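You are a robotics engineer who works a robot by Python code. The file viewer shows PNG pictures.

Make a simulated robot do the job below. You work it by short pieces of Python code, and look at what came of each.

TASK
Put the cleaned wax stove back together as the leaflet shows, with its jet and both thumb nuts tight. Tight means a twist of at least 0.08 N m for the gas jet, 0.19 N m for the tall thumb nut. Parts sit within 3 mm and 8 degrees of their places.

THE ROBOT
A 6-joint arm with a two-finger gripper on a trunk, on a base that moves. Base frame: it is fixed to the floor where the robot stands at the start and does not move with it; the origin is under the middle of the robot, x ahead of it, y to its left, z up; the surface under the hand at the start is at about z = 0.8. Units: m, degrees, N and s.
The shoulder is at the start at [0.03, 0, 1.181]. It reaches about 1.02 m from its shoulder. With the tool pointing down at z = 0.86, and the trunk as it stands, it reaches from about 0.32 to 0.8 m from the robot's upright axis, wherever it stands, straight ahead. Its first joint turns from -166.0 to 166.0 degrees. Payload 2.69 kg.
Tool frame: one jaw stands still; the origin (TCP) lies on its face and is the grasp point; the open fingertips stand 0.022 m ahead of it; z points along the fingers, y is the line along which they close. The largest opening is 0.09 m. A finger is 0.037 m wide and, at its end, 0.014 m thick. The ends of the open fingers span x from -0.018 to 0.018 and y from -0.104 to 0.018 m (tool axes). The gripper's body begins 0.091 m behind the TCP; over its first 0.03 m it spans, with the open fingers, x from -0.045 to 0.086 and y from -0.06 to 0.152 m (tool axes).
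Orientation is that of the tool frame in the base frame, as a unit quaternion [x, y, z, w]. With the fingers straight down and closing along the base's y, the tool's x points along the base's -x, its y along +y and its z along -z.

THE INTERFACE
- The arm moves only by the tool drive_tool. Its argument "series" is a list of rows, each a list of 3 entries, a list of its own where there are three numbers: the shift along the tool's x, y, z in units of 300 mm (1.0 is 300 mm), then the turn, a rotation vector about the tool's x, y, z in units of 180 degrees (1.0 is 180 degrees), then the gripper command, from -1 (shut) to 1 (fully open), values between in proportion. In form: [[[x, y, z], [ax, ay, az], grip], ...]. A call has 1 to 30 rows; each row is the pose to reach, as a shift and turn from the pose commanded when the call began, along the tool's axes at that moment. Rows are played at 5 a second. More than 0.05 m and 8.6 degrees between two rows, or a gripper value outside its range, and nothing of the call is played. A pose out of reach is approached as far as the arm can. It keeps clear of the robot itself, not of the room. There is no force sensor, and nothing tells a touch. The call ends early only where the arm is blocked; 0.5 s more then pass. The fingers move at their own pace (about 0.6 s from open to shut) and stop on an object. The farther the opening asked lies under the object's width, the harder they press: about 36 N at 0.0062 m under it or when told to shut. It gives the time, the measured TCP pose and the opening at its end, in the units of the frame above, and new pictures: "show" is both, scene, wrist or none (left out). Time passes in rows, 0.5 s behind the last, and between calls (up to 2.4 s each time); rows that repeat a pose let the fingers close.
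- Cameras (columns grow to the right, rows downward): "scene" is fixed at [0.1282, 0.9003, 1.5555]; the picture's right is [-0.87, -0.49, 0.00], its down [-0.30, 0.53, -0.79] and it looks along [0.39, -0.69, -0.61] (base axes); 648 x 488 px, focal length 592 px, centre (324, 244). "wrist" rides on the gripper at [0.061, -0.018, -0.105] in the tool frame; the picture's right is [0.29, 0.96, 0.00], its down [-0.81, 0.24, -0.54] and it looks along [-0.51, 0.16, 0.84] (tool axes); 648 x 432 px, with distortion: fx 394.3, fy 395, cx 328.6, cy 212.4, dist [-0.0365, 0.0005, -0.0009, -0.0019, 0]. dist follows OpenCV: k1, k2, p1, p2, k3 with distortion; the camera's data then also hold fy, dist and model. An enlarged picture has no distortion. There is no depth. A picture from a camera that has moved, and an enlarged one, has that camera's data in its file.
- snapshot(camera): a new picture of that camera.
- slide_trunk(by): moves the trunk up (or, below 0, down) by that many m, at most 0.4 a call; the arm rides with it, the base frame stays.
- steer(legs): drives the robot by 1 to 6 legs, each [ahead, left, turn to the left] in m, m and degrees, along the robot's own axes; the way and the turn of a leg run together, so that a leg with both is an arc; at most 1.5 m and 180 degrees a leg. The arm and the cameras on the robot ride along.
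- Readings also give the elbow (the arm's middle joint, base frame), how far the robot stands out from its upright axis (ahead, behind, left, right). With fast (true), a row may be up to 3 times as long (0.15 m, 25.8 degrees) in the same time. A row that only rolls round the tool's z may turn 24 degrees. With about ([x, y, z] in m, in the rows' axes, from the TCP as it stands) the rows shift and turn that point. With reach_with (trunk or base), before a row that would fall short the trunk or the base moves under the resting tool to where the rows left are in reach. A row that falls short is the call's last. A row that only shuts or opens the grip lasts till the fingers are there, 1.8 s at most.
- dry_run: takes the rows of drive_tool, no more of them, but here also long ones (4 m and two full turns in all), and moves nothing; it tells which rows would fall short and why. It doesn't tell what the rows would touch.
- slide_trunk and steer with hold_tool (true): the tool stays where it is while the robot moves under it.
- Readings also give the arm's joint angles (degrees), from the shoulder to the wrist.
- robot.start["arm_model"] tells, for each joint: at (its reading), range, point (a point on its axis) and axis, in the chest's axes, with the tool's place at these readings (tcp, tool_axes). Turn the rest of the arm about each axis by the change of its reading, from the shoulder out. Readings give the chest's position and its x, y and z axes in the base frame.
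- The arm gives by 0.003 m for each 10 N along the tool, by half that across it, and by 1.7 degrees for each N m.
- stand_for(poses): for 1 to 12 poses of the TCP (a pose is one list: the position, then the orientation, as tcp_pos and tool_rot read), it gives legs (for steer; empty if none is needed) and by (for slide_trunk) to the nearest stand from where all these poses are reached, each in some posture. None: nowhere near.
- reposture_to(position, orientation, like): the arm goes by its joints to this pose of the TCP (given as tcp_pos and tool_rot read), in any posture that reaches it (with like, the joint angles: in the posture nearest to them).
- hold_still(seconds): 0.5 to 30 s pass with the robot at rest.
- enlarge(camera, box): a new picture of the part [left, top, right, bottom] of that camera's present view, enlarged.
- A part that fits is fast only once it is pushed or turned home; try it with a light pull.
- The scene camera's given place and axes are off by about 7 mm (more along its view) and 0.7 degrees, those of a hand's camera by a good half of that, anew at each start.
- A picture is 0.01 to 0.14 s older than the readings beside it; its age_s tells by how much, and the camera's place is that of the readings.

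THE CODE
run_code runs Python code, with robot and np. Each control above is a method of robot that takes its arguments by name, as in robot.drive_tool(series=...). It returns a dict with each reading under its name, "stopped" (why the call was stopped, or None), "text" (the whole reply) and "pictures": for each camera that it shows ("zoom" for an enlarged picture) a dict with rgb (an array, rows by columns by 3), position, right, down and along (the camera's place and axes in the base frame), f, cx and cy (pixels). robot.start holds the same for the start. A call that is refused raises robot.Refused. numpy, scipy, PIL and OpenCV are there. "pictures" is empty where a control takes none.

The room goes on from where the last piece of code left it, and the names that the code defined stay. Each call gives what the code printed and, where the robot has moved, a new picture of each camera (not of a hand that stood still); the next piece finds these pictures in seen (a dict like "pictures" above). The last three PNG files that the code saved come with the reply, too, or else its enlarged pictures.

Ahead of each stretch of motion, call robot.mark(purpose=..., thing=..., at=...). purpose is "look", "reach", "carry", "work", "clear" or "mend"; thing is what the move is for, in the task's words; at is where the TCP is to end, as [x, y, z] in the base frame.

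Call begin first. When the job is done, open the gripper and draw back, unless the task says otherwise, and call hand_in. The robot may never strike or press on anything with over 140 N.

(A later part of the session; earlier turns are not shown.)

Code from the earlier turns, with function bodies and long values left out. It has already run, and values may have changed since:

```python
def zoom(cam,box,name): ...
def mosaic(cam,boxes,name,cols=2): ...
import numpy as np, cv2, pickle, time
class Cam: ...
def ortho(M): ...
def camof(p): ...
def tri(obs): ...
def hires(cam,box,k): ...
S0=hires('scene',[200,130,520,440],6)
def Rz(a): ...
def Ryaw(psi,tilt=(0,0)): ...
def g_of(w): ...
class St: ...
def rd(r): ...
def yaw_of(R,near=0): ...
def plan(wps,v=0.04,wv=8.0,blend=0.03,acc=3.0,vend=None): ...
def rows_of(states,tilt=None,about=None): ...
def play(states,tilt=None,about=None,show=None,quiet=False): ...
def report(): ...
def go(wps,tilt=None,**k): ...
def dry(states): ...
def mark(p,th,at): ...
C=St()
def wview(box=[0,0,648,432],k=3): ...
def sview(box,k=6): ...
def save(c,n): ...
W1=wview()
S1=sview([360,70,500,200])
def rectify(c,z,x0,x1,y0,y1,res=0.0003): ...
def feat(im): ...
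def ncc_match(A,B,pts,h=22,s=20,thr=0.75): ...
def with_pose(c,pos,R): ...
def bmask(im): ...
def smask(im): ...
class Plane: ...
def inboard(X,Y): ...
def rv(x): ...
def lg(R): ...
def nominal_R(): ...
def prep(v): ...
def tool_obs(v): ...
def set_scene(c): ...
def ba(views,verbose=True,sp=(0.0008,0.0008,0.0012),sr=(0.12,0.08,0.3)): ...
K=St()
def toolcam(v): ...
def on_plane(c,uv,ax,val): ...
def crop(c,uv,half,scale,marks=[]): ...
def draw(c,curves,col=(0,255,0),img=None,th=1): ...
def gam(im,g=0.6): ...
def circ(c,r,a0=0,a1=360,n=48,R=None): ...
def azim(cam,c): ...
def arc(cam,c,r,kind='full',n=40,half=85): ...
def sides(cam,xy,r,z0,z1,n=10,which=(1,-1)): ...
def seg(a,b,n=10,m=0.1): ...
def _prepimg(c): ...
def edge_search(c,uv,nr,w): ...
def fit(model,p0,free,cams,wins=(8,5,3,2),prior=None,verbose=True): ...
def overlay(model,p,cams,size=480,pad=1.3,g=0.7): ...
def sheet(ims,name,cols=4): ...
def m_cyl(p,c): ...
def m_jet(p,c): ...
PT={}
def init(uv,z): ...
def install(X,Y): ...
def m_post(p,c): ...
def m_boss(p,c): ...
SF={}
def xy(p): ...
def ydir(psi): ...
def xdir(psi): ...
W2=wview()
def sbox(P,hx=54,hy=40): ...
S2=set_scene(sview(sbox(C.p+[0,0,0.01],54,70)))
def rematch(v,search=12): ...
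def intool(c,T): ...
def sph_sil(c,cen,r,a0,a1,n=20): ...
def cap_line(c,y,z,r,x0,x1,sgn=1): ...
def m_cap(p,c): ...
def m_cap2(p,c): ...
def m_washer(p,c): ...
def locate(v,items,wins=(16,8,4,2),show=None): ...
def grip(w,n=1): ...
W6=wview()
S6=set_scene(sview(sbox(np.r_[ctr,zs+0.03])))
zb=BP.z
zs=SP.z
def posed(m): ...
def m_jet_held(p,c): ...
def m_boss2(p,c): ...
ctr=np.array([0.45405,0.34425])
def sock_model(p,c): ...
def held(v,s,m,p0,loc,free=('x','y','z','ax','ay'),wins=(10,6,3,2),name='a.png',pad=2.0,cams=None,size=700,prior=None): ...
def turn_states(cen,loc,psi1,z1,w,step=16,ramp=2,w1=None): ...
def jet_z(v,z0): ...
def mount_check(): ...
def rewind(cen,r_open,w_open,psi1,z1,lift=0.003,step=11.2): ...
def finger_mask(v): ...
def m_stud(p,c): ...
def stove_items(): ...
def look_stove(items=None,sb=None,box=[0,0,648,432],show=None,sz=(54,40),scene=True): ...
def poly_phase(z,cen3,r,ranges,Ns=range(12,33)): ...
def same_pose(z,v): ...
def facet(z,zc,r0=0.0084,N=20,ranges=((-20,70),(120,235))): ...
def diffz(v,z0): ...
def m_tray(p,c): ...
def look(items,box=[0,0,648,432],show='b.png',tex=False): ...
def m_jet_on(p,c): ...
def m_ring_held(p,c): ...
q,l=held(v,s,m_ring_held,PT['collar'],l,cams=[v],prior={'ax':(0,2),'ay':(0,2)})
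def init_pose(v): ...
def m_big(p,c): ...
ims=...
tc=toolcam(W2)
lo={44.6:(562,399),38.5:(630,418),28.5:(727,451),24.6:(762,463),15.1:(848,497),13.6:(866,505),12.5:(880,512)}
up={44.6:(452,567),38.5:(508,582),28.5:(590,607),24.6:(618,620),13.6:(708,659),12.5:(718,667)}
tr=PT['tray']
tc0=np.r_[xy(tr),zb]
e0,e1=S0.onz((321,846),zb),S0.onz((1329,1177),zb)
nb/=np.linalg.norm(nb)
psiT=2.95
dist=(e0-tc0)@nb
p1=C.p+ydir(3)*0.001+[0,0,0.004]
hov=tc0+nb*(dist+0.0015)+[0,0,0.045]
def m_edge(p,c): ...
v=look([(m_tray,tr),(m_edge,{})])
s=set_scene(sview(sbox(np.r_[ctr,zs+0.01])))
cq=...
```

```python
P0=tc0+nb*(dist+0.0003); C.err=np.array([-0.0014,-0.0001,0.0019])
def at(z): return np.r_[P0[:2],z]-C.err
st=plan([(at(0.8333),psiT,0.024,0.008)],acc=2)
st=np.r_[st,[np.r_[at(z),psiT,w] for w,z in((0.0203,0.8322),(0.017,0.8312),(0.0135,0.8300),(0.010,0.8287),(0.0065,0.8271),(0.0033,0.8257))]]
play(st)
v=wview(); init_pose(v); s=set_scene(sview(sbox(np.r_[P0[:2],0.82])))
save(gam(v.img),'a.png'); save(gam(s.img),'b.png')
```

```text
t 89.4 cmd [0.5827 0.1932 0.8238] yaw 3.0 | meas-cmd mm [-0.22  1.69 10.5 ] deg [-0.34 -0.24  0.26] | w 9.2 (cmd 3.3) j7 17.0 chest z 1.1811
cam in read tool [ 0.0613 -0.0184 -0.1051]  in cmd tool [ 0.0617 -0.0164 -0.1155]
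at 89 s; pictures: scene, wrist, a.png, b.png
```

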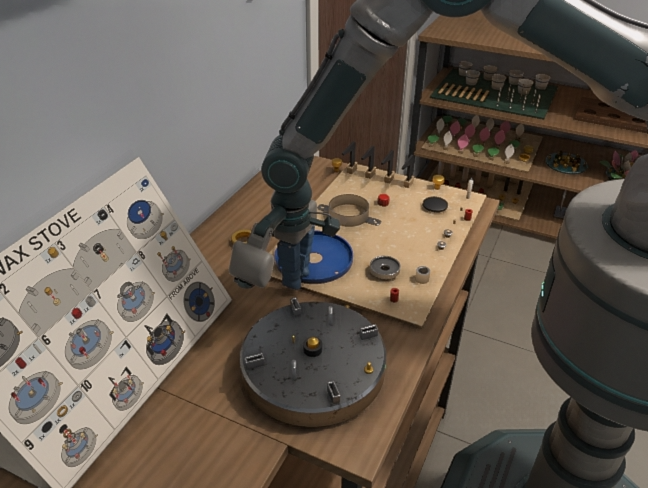

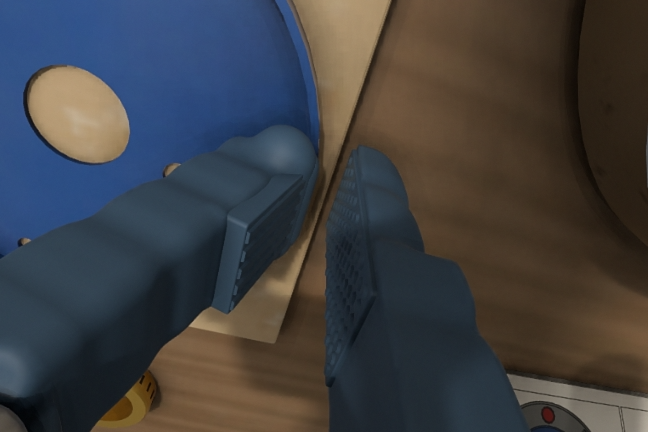

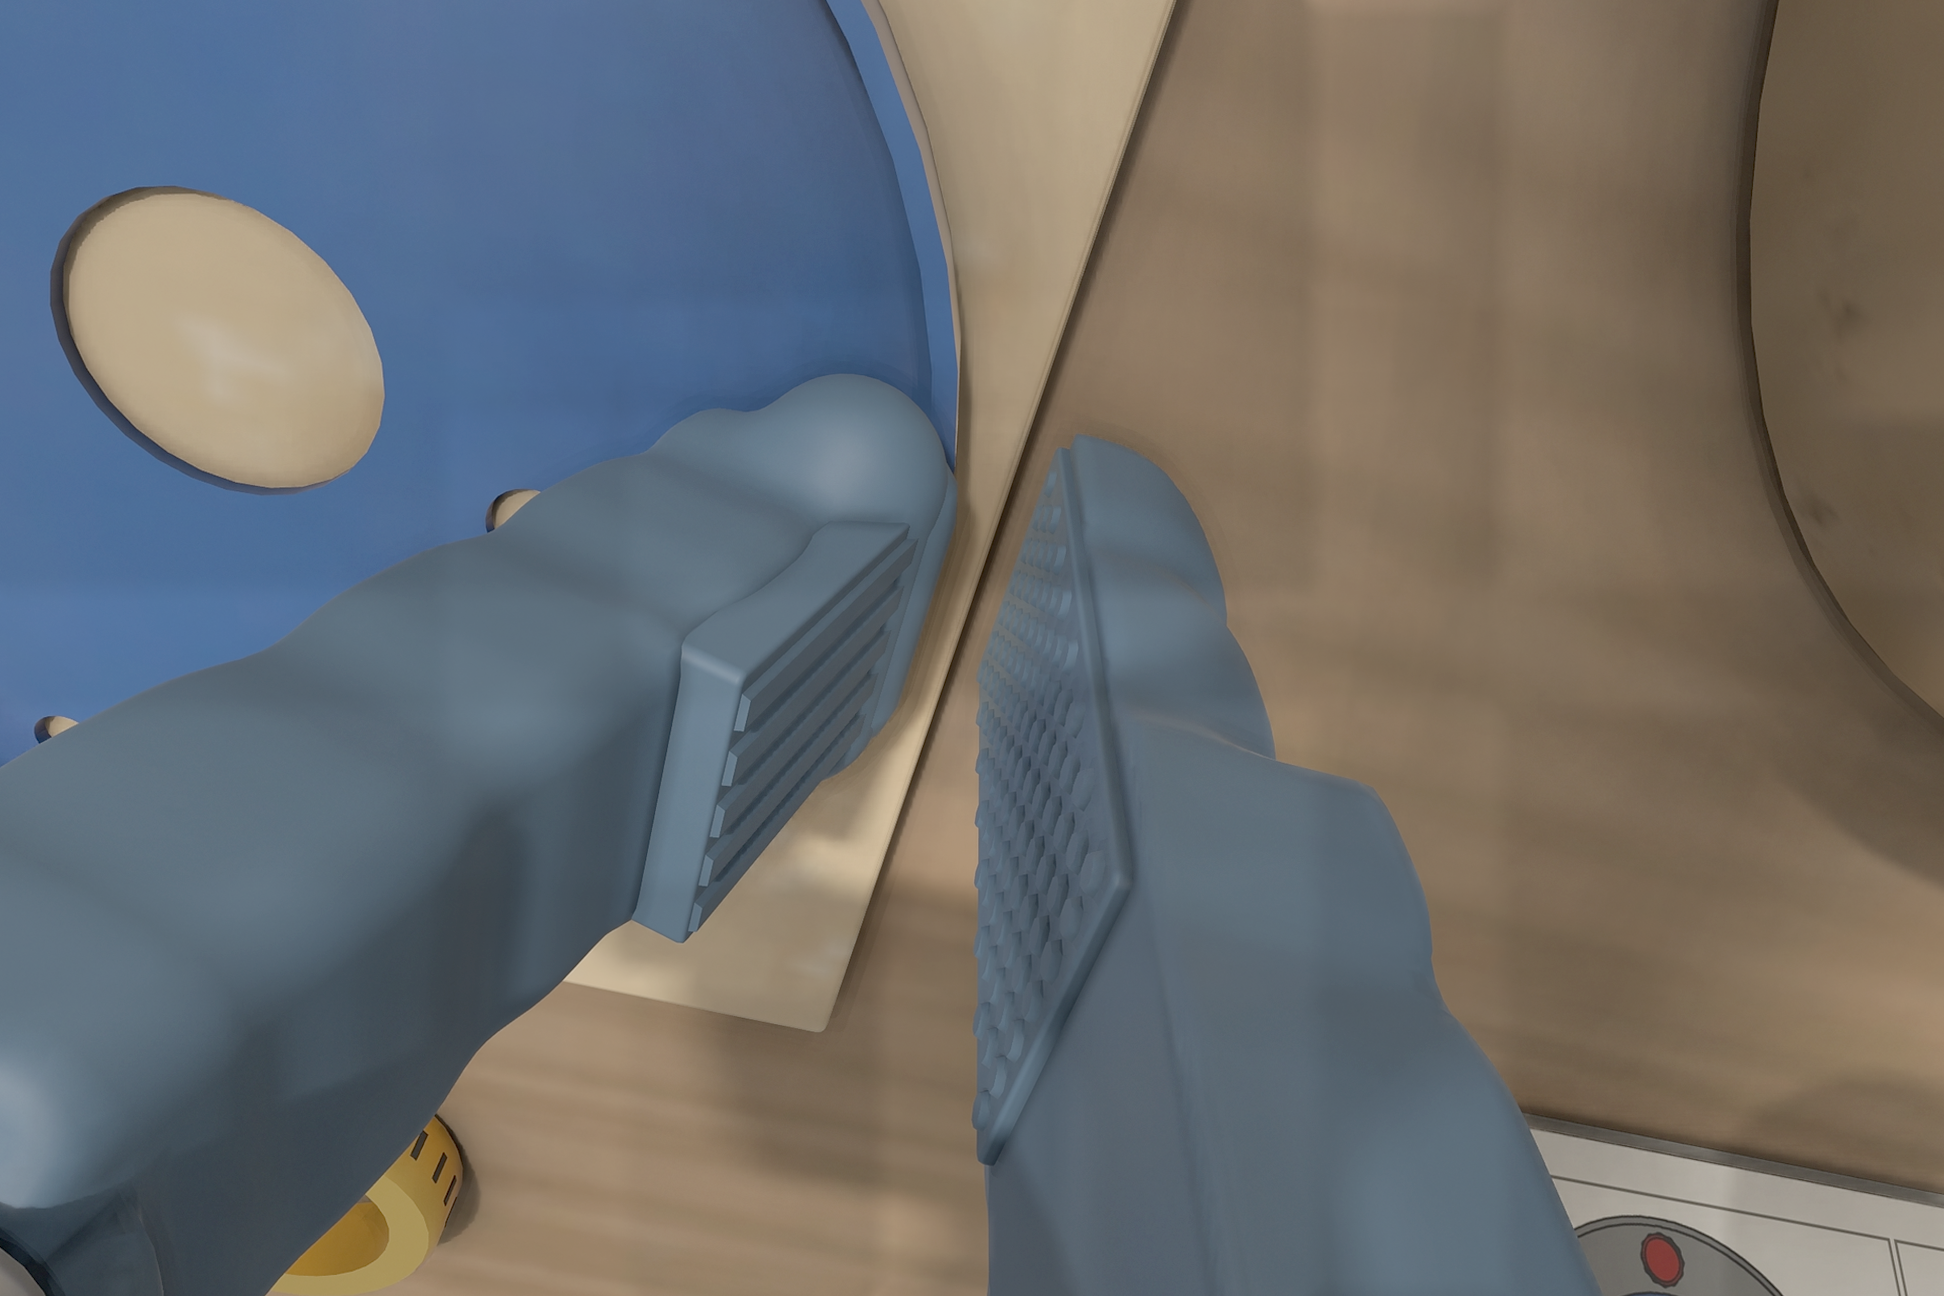

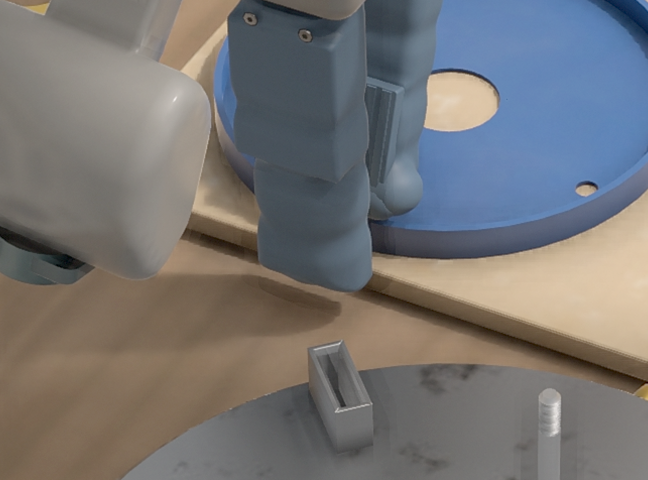

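```python
s2=set_scene(sview([262,225,370,300])); s2.occ=None
v.occ=finger_mask(v)
def bluefinger(c):
    f=cv2.GaussianBlur(c.img,(0,0),2).astype(np.float32)+1
    m=((f[...,2]/f[...,0]>1.2)&(f[...,1]/f[...,2]>0.72)).astype(np.uint8)
    return cv2.dilate(cv2.morphologyEx(m,cv2.MORPH_OPEN,np.ones((9,9),np.uint8)),np.ones((9,9),np.uint8))>0
s2.occ=bluefinger(s2)
t2=fit(m_tray,dict(tr,x=tr['x']+nb[0]*0.007,y=tr['y']+nb[1]*0.007),['x','y','az'],[s2],wins=(16,8,4,2))
print('moved',(np.r_[xy(t2),zb]-tc0)*1000)
locate(v,[(m_tray,t2)],show='b.png')
c_=v.T[1].T@(np.r_[xy(t2),zb+0.0119]-v.T[0])*1000; print('tray centre at rim height in tool',c_,'rim inner y',c_[1]+74.3,'outer',c_[1]+76.8, 'board edge y',(v.T[1].T@(e0-v.T[0]))[1]*1000)
sheet(overlay(m_tray,t2,[s2],size=900,pad=1.1),'a.png')
```

```text
x=586.39(0.03) y=107.85(0.04) az=73.12(0.12) | med px 0.17
moved [0.3441 6.2607 0.    ]
dx=-0.40(0.03) dy=-0.52(0.02) dz=0.15(0.06) | med px 0.27
true tcp [0.5821 0.194  0.8345] true-cmd mm [-0.59  0.78 10.66]
tray centre at rim height in tool [  0.0306 -86.1842  10.6146] rim inner y -11.88416584281309 outer -9.38416584281309 board edge y -0.8322993393174553
at 89 s; pictures: b.png, a.png
```

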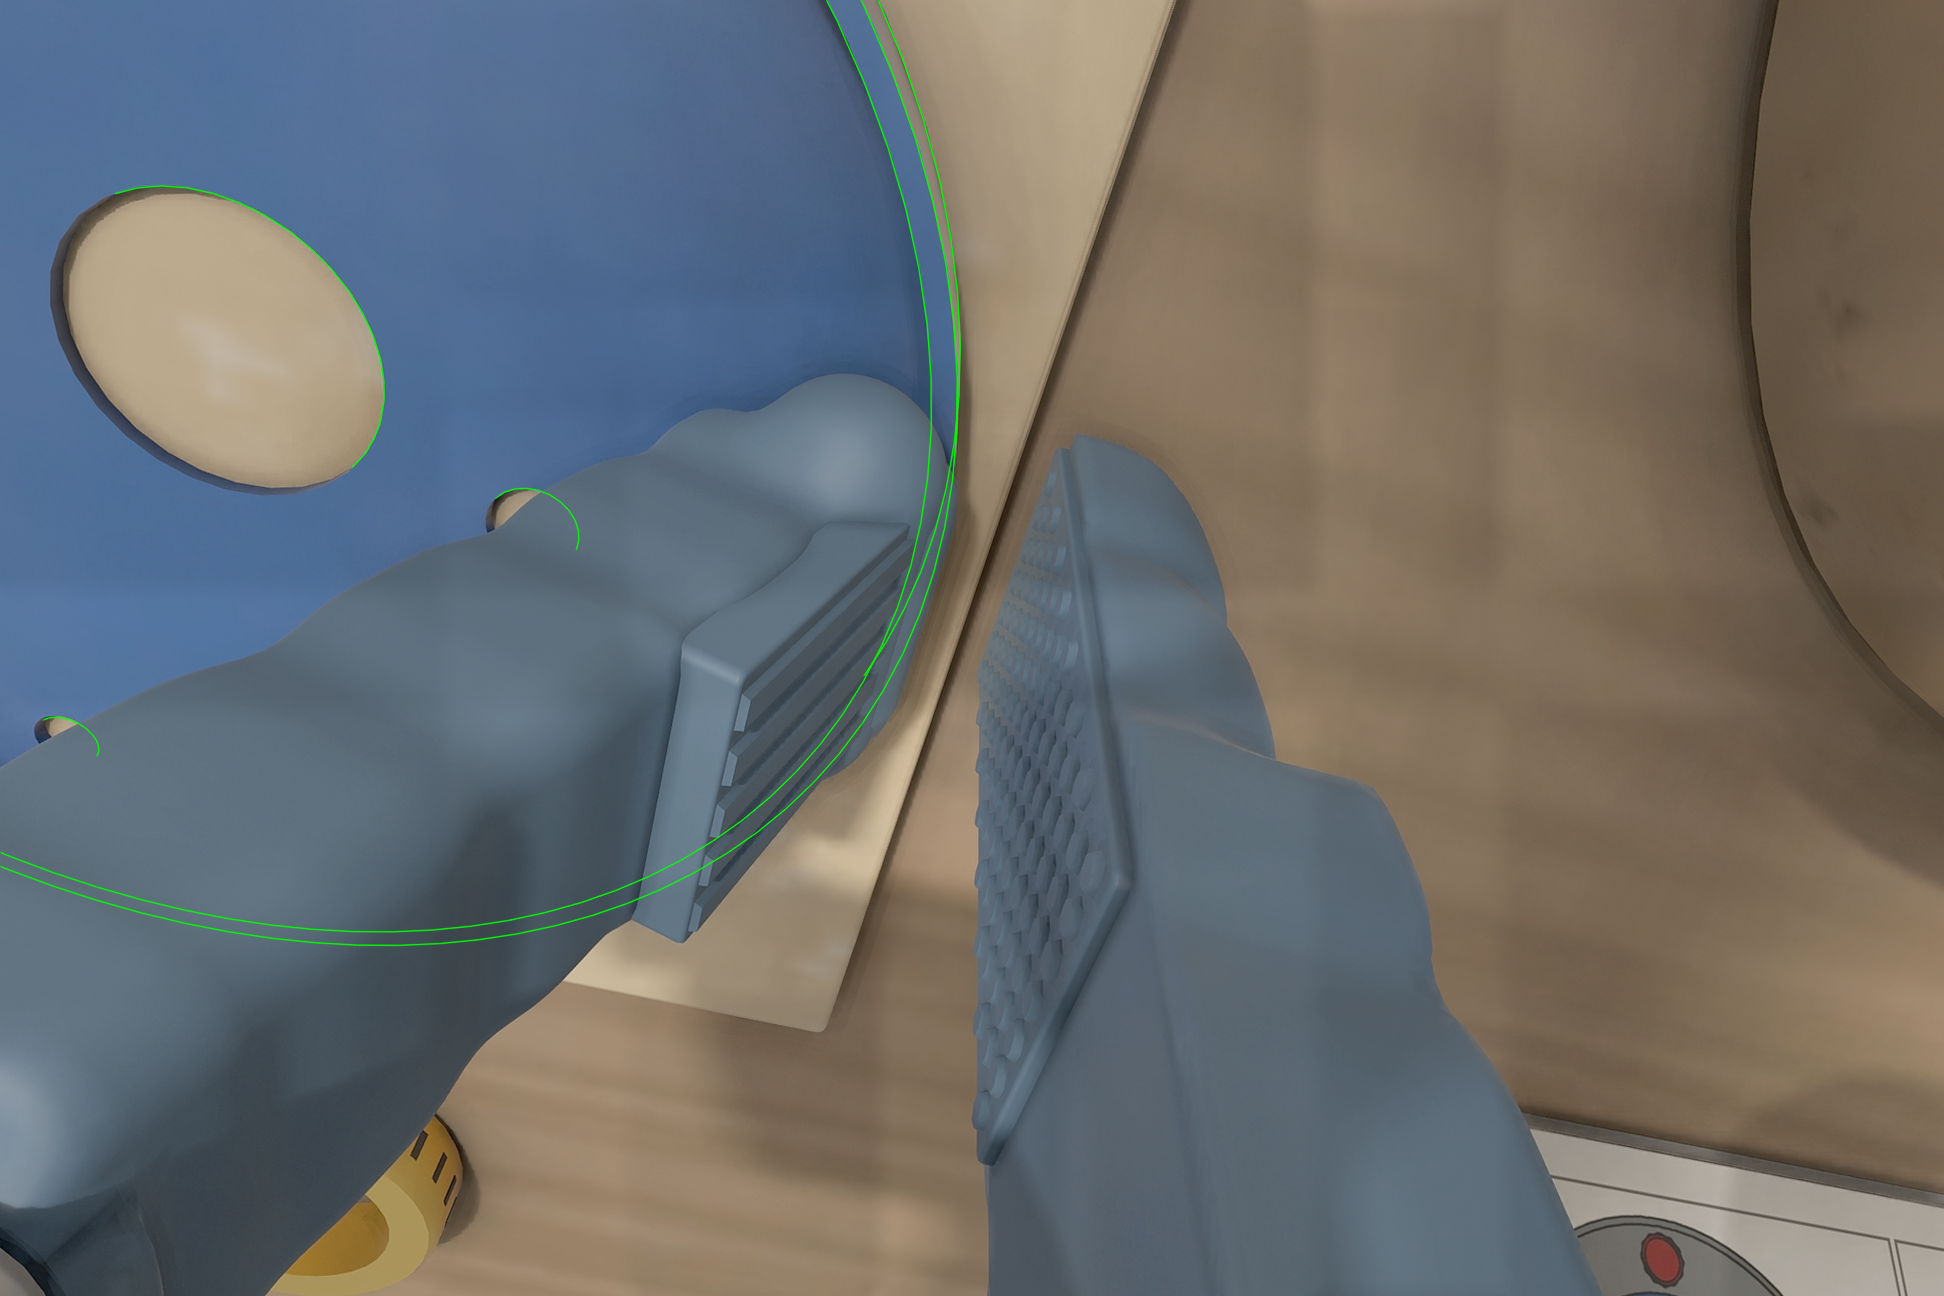

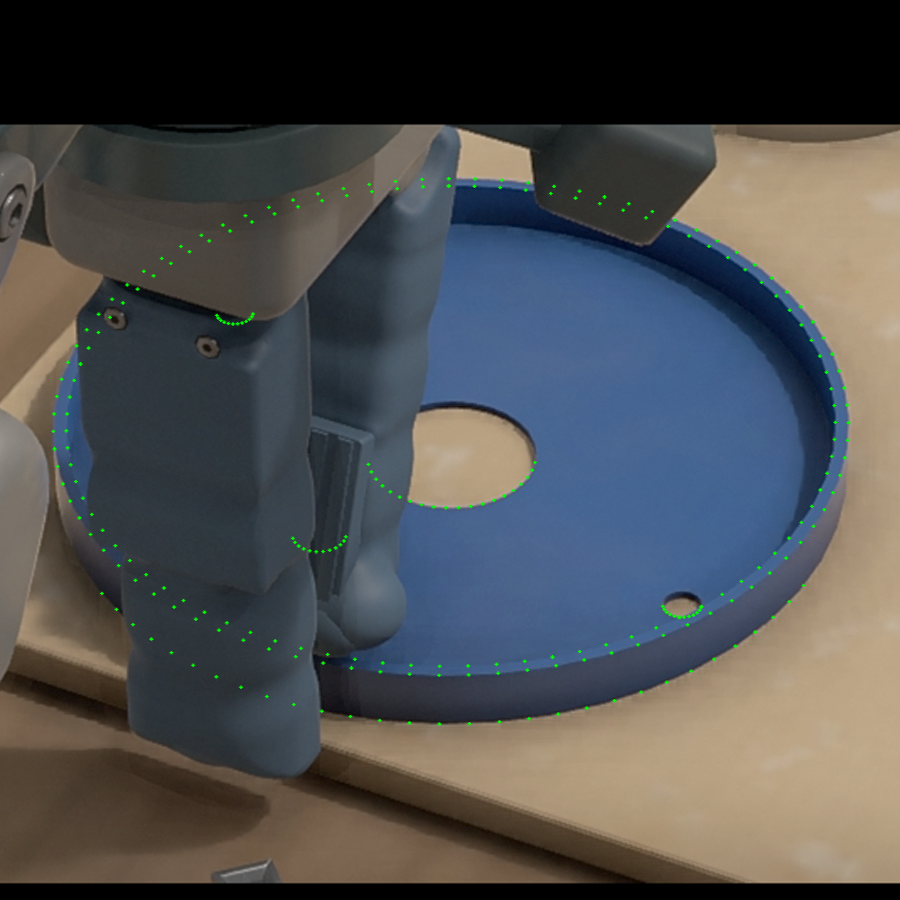

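```python
mark('mend','blue drip tray',np.r_[P0[:2],0.8315])
C.err=np.array([-0.001,0.0,0.0019])
play([np.r_[at(0.8310),psiT,0.0092],np.r_[at(0.8355),psiT,0.0092],np.r_[at(0.8358),psiT,0.0092],np.r_[at(0.8358),psiT,0.0150],np.r_[at(0.8335),psiT,0.0150],np.r_[at(0.8312),psiT,0.0150]])
def look_tray(t0):
    v=wview(); init_pose(v); v.occ=finger_mask(v); s2=set_scene(sview([262,225,370,300])); s2.occ=bluefinger(s2)
    t2=fit(m_tray,t0,['x','y','az'],[s2],wins=(16,8,4,2))
    locate(v,[(m_tray,t2)],show='b.png')
    c_=v.T[1].T@(np.r_[xy(t2),zb+0.0119]-v.T[0])*1000; print('tray centre at rim height in tool',c_,'rim inner y',c_[1]+74.3,'outer',c_[1]+76.8, 'board edge y',(v.T[1].T@(e0-v.T[0]))[1]*1000)
    sheet(overlay(m_tray,t2,[s2],size=900,pad=1.1),'a.png'); return v,t2
v,t2=look_tray(t2)
```

```text
t 91.3 cmd [0.5823 0.1931 0.8293] yaw 3.0 | meas-cmd mm [-0.12 -0.91  1.6 ] deg [-0.01  0.34  0.14] | w 15.0 (cmd 15.0) j7 16.0 chest z 1.1805
cam in read tool [ 0.0627 -0.0181 -0.105 ]  in cmd tool [ 0.0622 -0.0191 -0.107 ]
x=586.47(0.03) y=115.72(0.04) az=78.71(0.16) | med px 0.22
dx=0.16(0.03) dy=0.33(0.01) dz=0.61(0.04) | med px 0.27
true tcp [0.5819 0.1928 0.8315] true-cmd mm [-0.47 -0.34  2.21]
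tray centre at rim height in tool [ -0.5209 -77.1879   7.2412] rim inner y -2.887868336209621 outer -0.38786833620962113 board edge y -0.0828059490589425
at 91 s; pictures: scene, wrist, b.png, a.png
```

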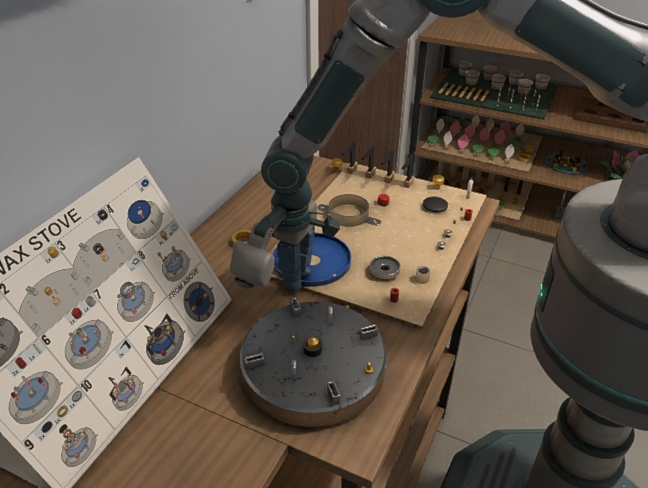

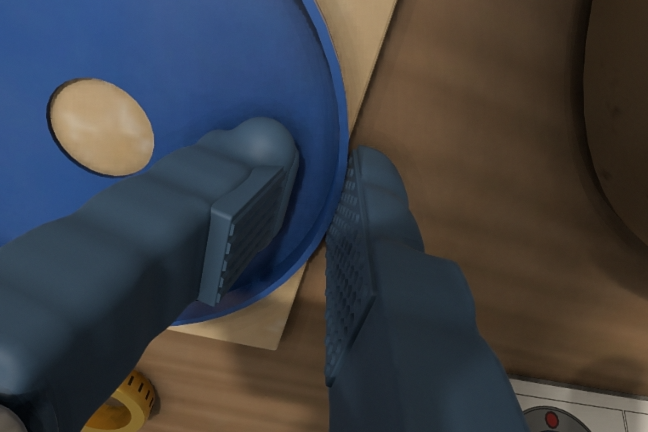

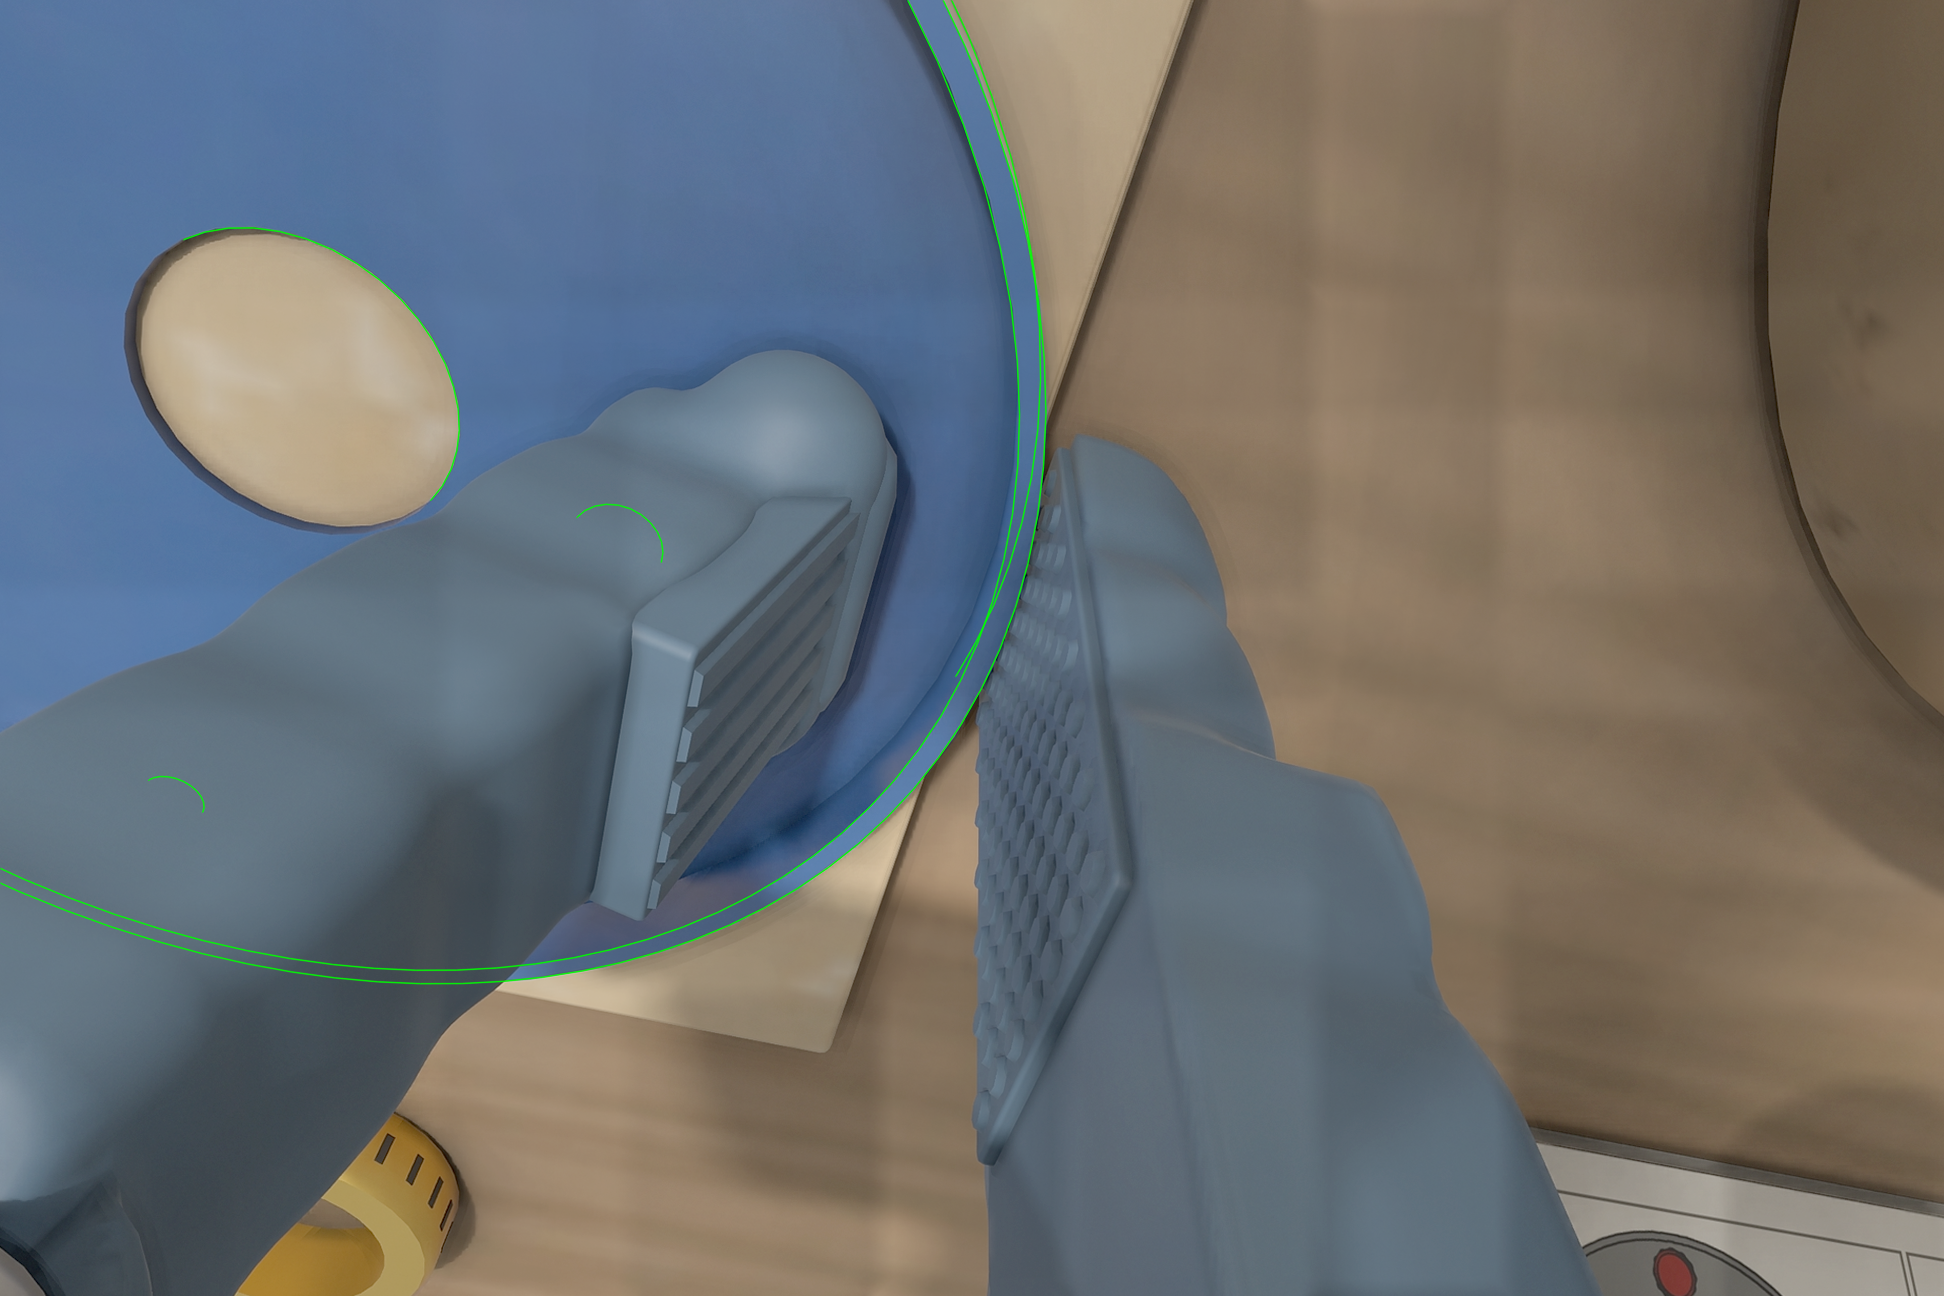

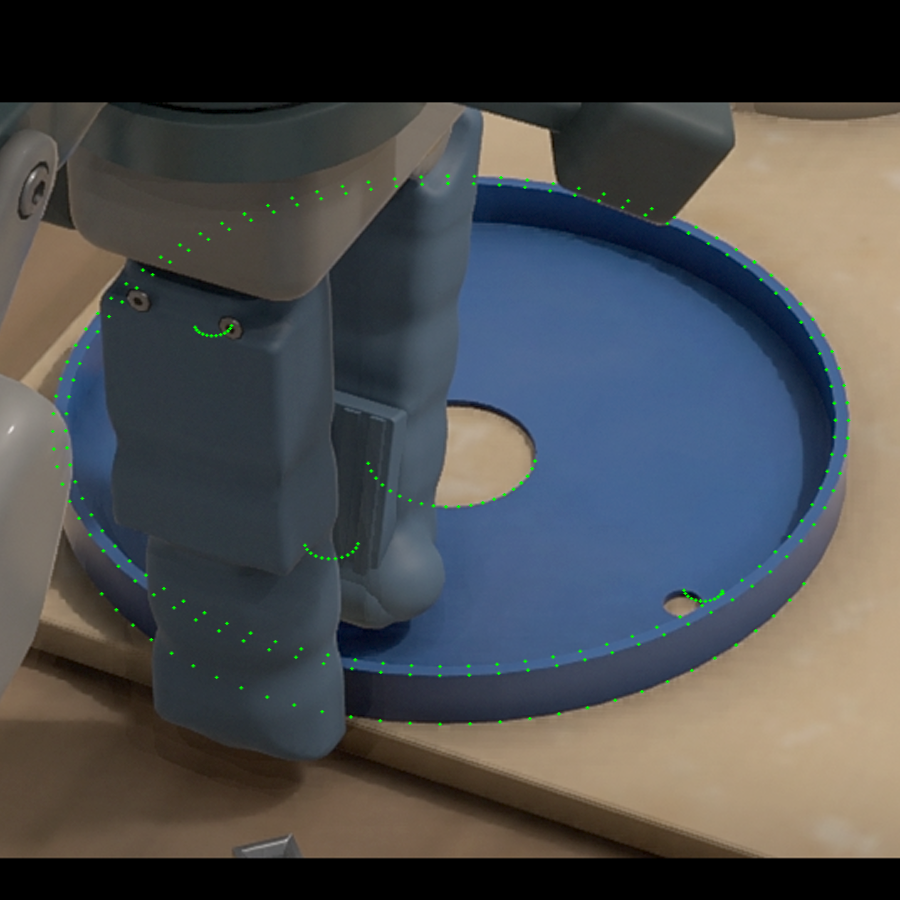

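```python
t2['az']=73.1
C.err=np.array([-0.0005,-0.0004,0.0021])
mark('reach','blue drip tray',np.r_[P0[:2],0.8255])
play([np.r_[at(0.8305),psiT,0.0058],np.r_[at(0.8275),psiT,0.0058],np.r_[at(0.8254),psiT,0.0058],np.r_[at(0.8254),psiT,0.0058]])
grip(0.0)
v,t2=look_tray(t2)
```

```text
t 92.2 cmd [0.5818 0.1935 0.8233] yaw 3.0 | meas-cmd mm [-0.52 -1.01  1.8 ] deg [0.23 0.01 0.14] | w 6.7 (cmd 5.8) j7 16.0 chest z 1.1805
t 92.8 cmd [0.5818 0.1935 0.8233] yaw 3.0 | meas-cmd mm [-0.52  0.59  2.3 ] deg [0.23 0.01 0.14] | w 3.2 (cmd 0.0) j7 15.7 chest z 1.1805
cam in read tool [ 0.0617 -0.0191 -0.1045]  in cmd tool [ 0.0622 -0.019  -0.1067]
x=584.68(0.03) y=116.66(0.05) az=78.49(0.15) | med px 0.28
dx=-0.85(0.03) dy=-0.26(0.02) dz=-0.57(0.05) | med px 0.33
true tcp [0.5804 0.1933 0.8246] true-cmd mm [-1.4  -0.18  1.33]
tray centre at rim height in tool [ -0.1024 -76.7936  -0.0675] rim inner y -2.493615869649517 outer 0.006384130350483019 board edge y -0.8434113040511657
at 93 s; pictures: scene, wrist, b.png, a.png
```

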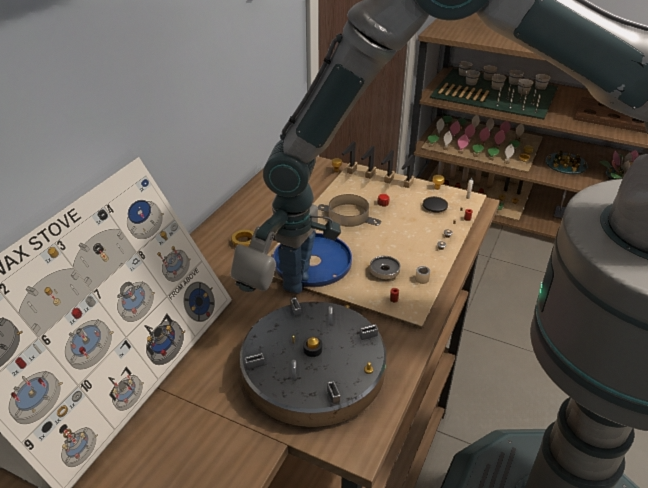

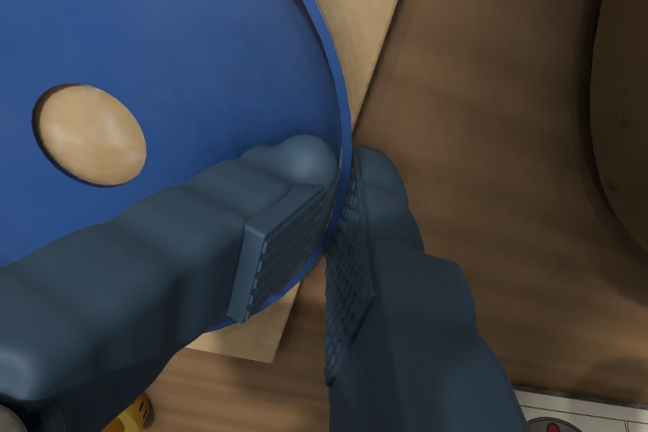

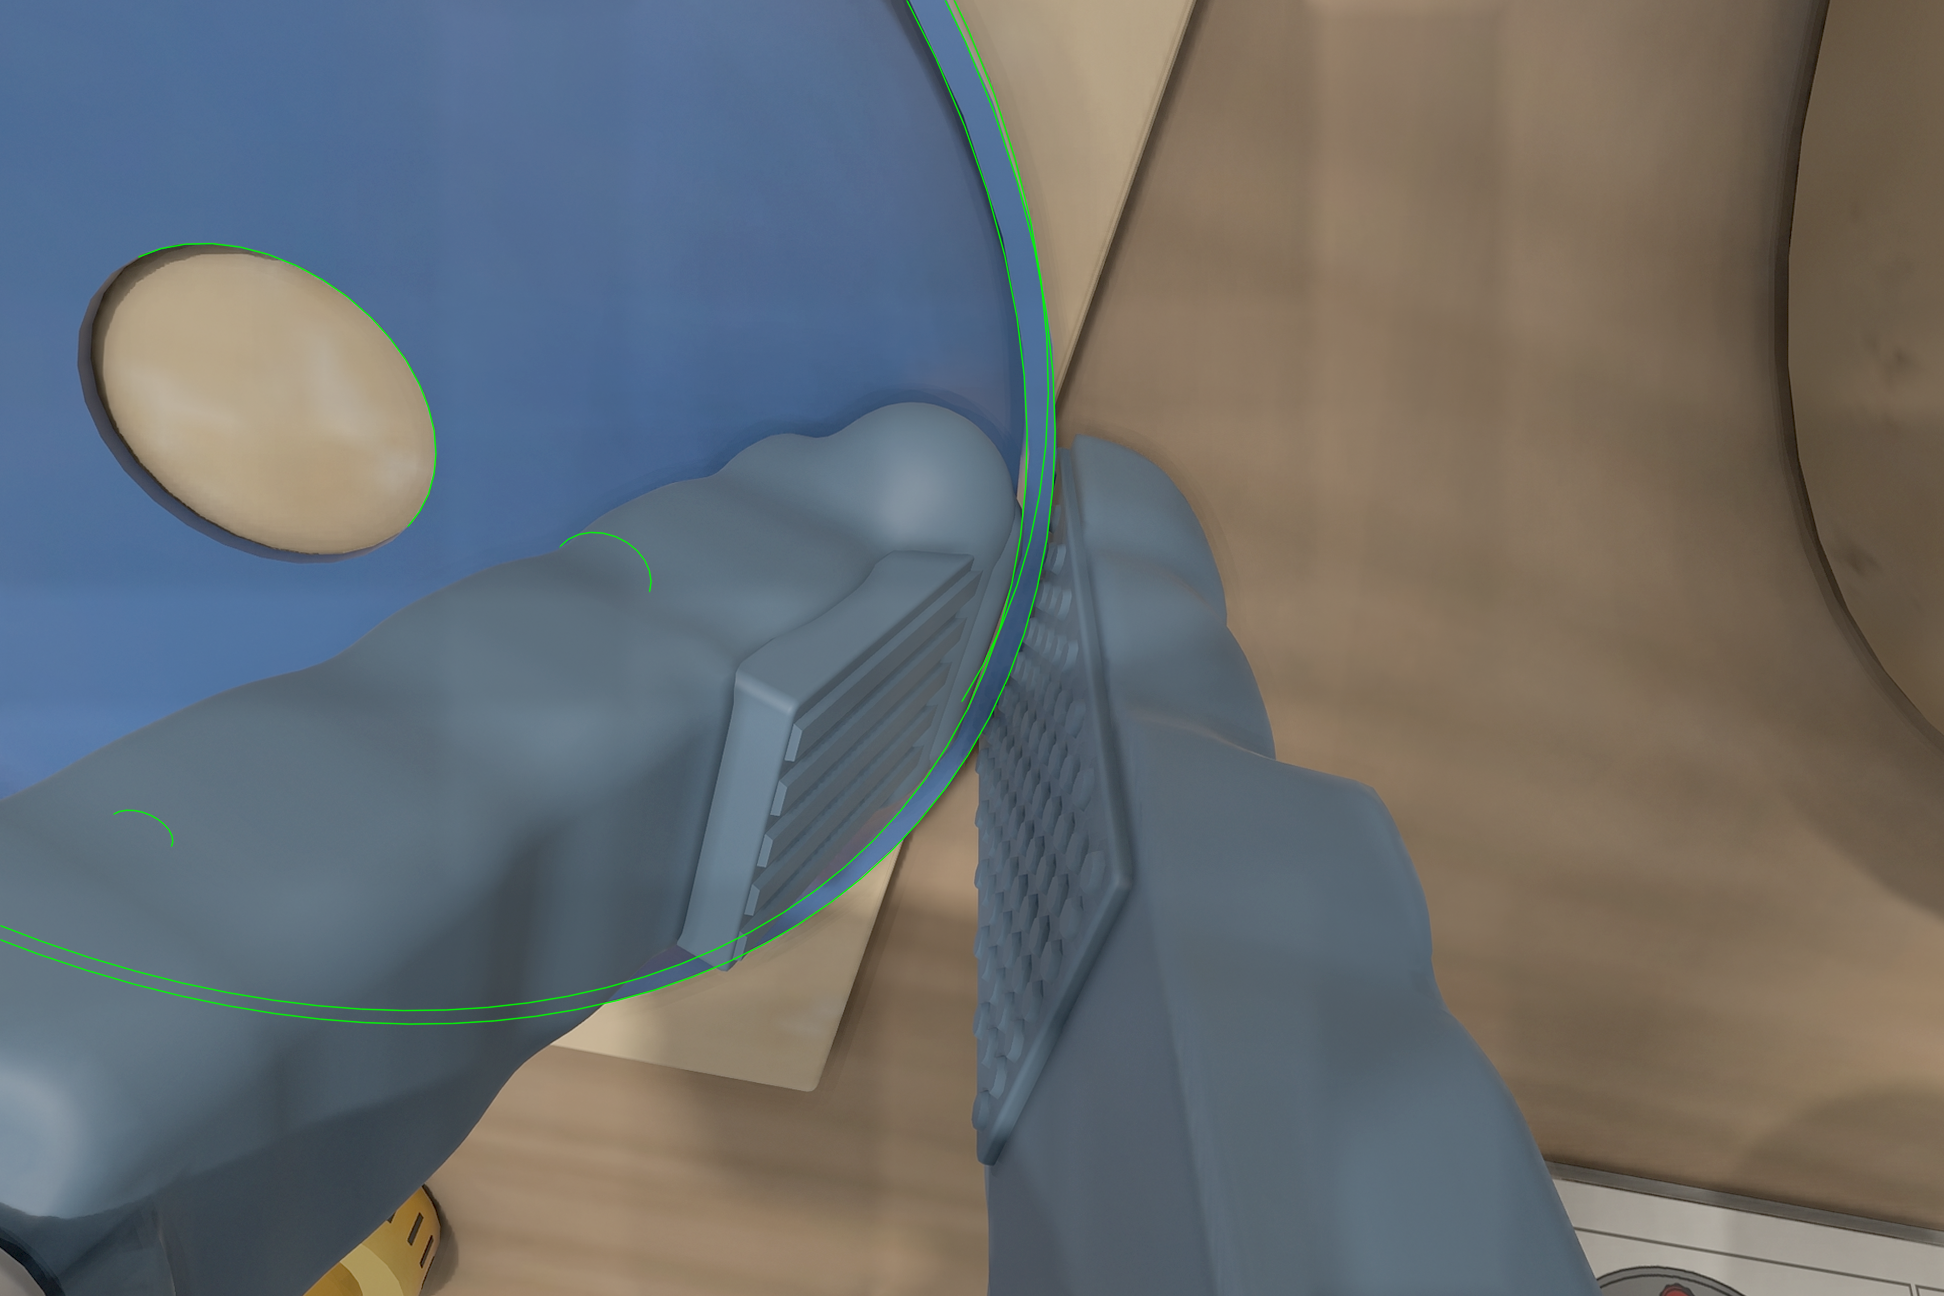

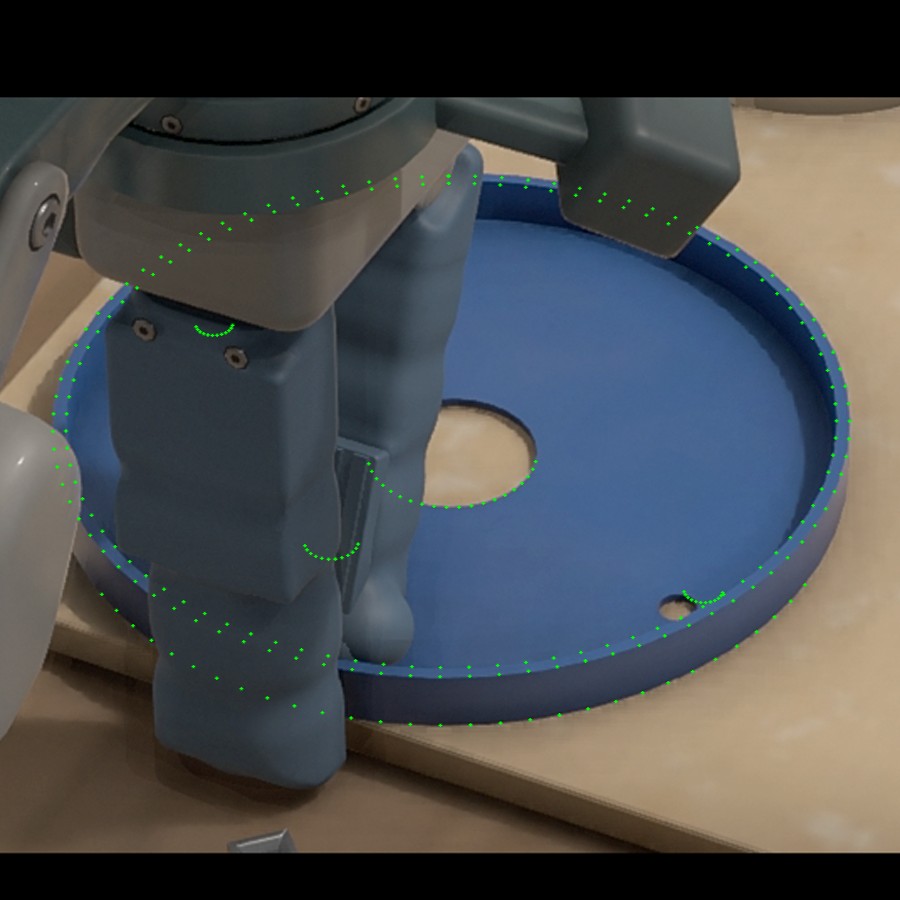

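```python
mark('carry','blue drip tray',np.r_[ctr+0.0768*ydir(-67)[:2],zs+0.0225])
go([(C.p+[0,0.0005,0.008],psiT,0.0,0.006),(C.p+[0,0.003,0.03],psiT,0.0,0.015)],acc=2)
v=wview(); init_pose(v); v.occ=finger_mask(v); s=set_scene(sview([258,205,378,300])); s.occ=bluefinger(s)
def m_tray_h(p,c):
    o=np.array([0,0,p['t']])
    cu=[arc(c,(0,0,p['h']),p['r'],n=120),arc(c,(0,0,p['h']),p['ri'],n=120),arc(c,(0,0,0),p['r'],'front',n=60,half=60),arc(c,o,p['rc'],'front',half=80),arc(c,(0,0,0),p['rc'],'back',half=60)]
    for loc,r in(((0.0,p['ds'],0),p['rs']),((0,-p['ds'],0),p['rs']),((p['dp'],0,0),p['rp'])):
        cu.append(arc(c,o+np.array(loc),r,'front',n=24,half=80)); cu.append(arc(c,np.array(loc),r,'back',n=16,half=50))
    return cu
q,l=held(v,s,m_tray_h,dict(tr,az=72.0),[0,-0.0768,0.0122],free=('x','y','z','ax','ay'),wins=(24,14,8,4,2),pad=1.1,size=900,prior={'ax':(0,3),'ay':(0,3)})
```

```text
t 94.2 cmd [0.5818 0.1965 0.8533] yaw 3.0 | meas-cmd mm [-0.52 -0.71  1.6 ] deg [0.23 0.01 0.14] | w 3.2 (cmd 0.0) j7 16.1 chest z 1.1805
cam in read tool [ 0.061  -0.0167 -0.1054]  in cmd tool [ 0.0615 -0.018  -0.1069]
x=585.54(0.02) y=119.64(0.01) z=843.17(0.03) ax=-0.55(0.03) ay=-0.52(0.03) | med px 0.41
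in tool [ -0.01 -76.9   11.67] tilt [ 0.6 -0.5]
at 94 s; pictures: scene, wrist, a.png
```

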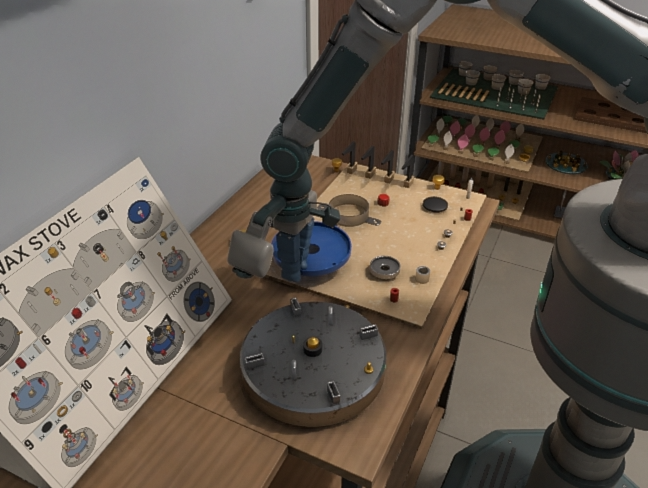

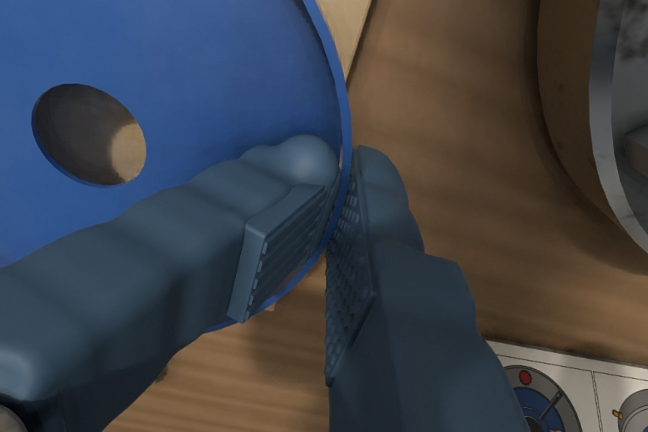

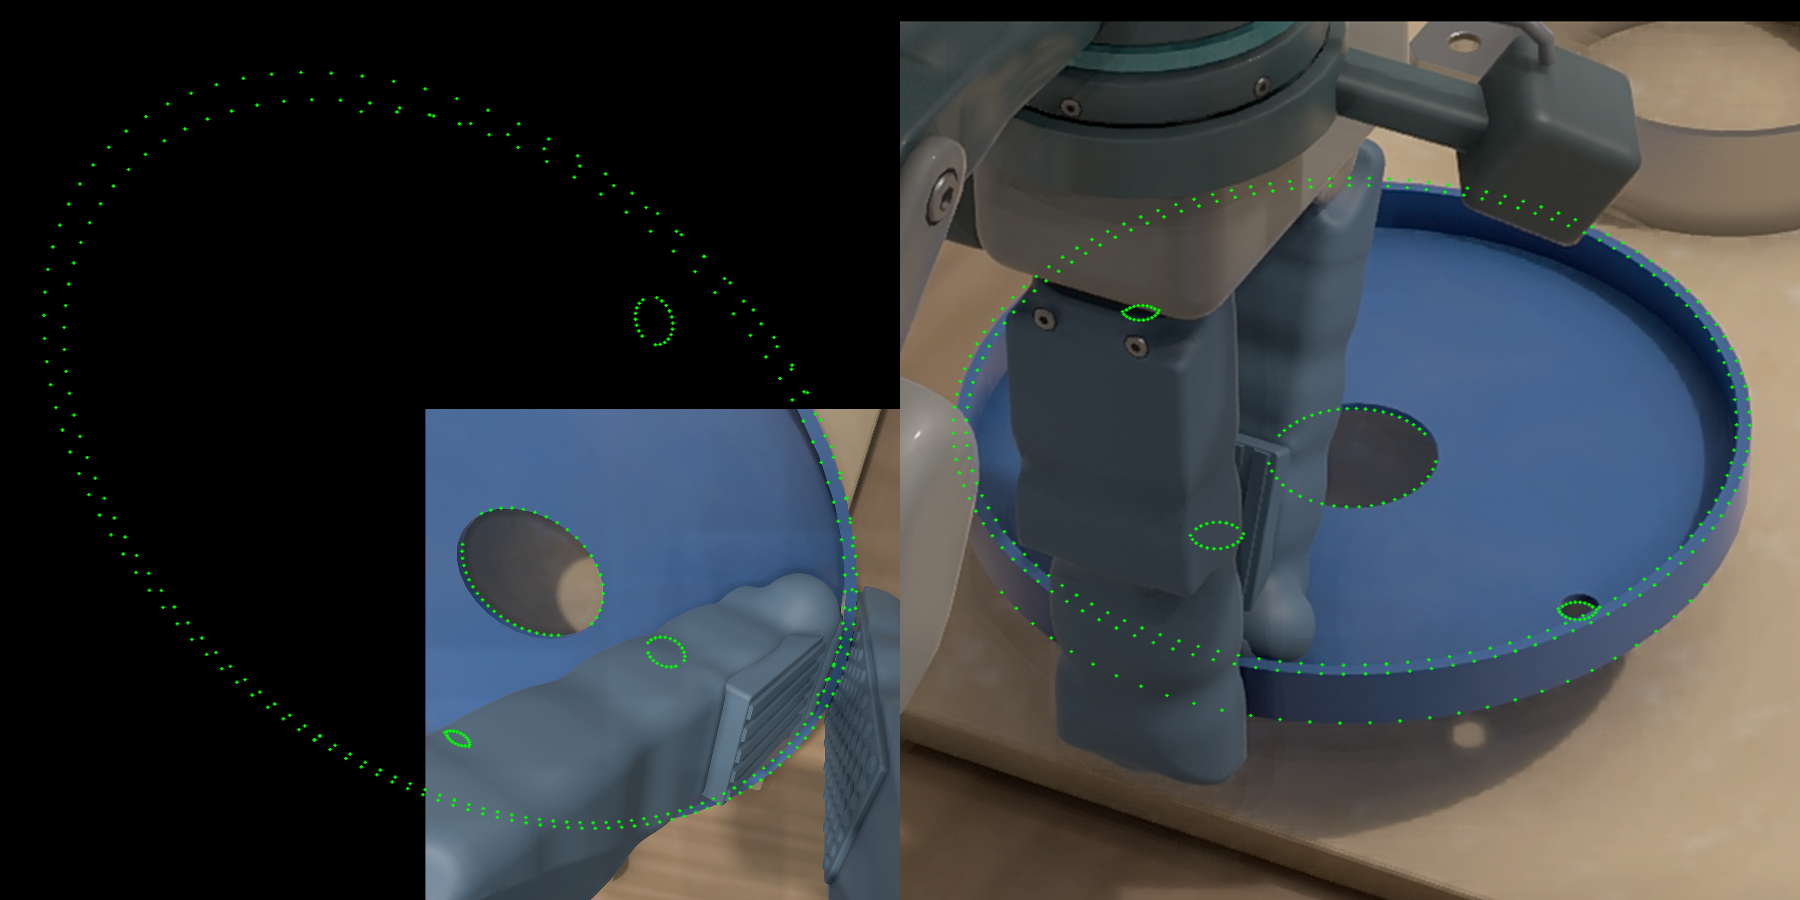

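```python
azS=np.degrees(np.arctan2(*(xy(SF['s2'])-xy(SF['s1']))[::-1]))-90; print(azS)
psi=2.95+azS-72.0
hov=np.r_[ctr+0.0769*ydir(psi)[:2],zs+0.040+0.007+0.012]; C.err=np.array([-0.0005,0.0001,0.0017])
go([(np.array([0.578,0.215,0.915]),0,0.0,0.025),(np.array([0.54,0.345,0.925]),psi+6,0.0,0.03),(hov-C.err,psi,0.0,0.015)],wv=6)
v=wview(); init_pose(v); v.occ=bluefinger(v); s=set_scene(sview([255,265,375,365])); s.occ=bluefinger(s)
locate(v,[(sock_model,SF['sock'])],show='b.png')
q,l=held(v,s,m_tray_h,dict(tr,az=azS),l,free=('x','y','z','ax','ay','az'),wins=(14,8,4,2),pad=1.1,size=950,prior={'ax':(0,3),'ay':(0,3),'az':(azS,1)})
save(gam(s.img),'c.png')
```

```text
2.8098999801280513
t 98.1 cmd [0.5249 0.3751 0.9037] yaw -66.2 | meas-cmd mm [-0.43  0.57 -0.14] deg [0.16 0.03 0.07] | w 3.2 (cmd 0.0) j7 103.0 chest z 1.1816
cam in read tool [ 0.0611 -0.0192 -0.1067]  in cmd tool [ 0.0614 -0.0195 -0.1068]
dx=1.06(0.07) dy=0.68(0.04) dz=-0.04(0.27) | med px 0.18
true tcp [0.5252 0.376  0.9047] true-cmd mm [0.3  0.88 0.97]
x=454.25(0.03) y=345.49(0.04) z=894.60(0.05) ax=0.02(0.02) ay=0.73(0.03) az=2.73(0.07) | med px 0.25
in tool [  0.74 -77.26  10.21] tilt [0.7 0.3]
at 98 s; pictures: scene, wrist, b.png, a.png, c.png
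```

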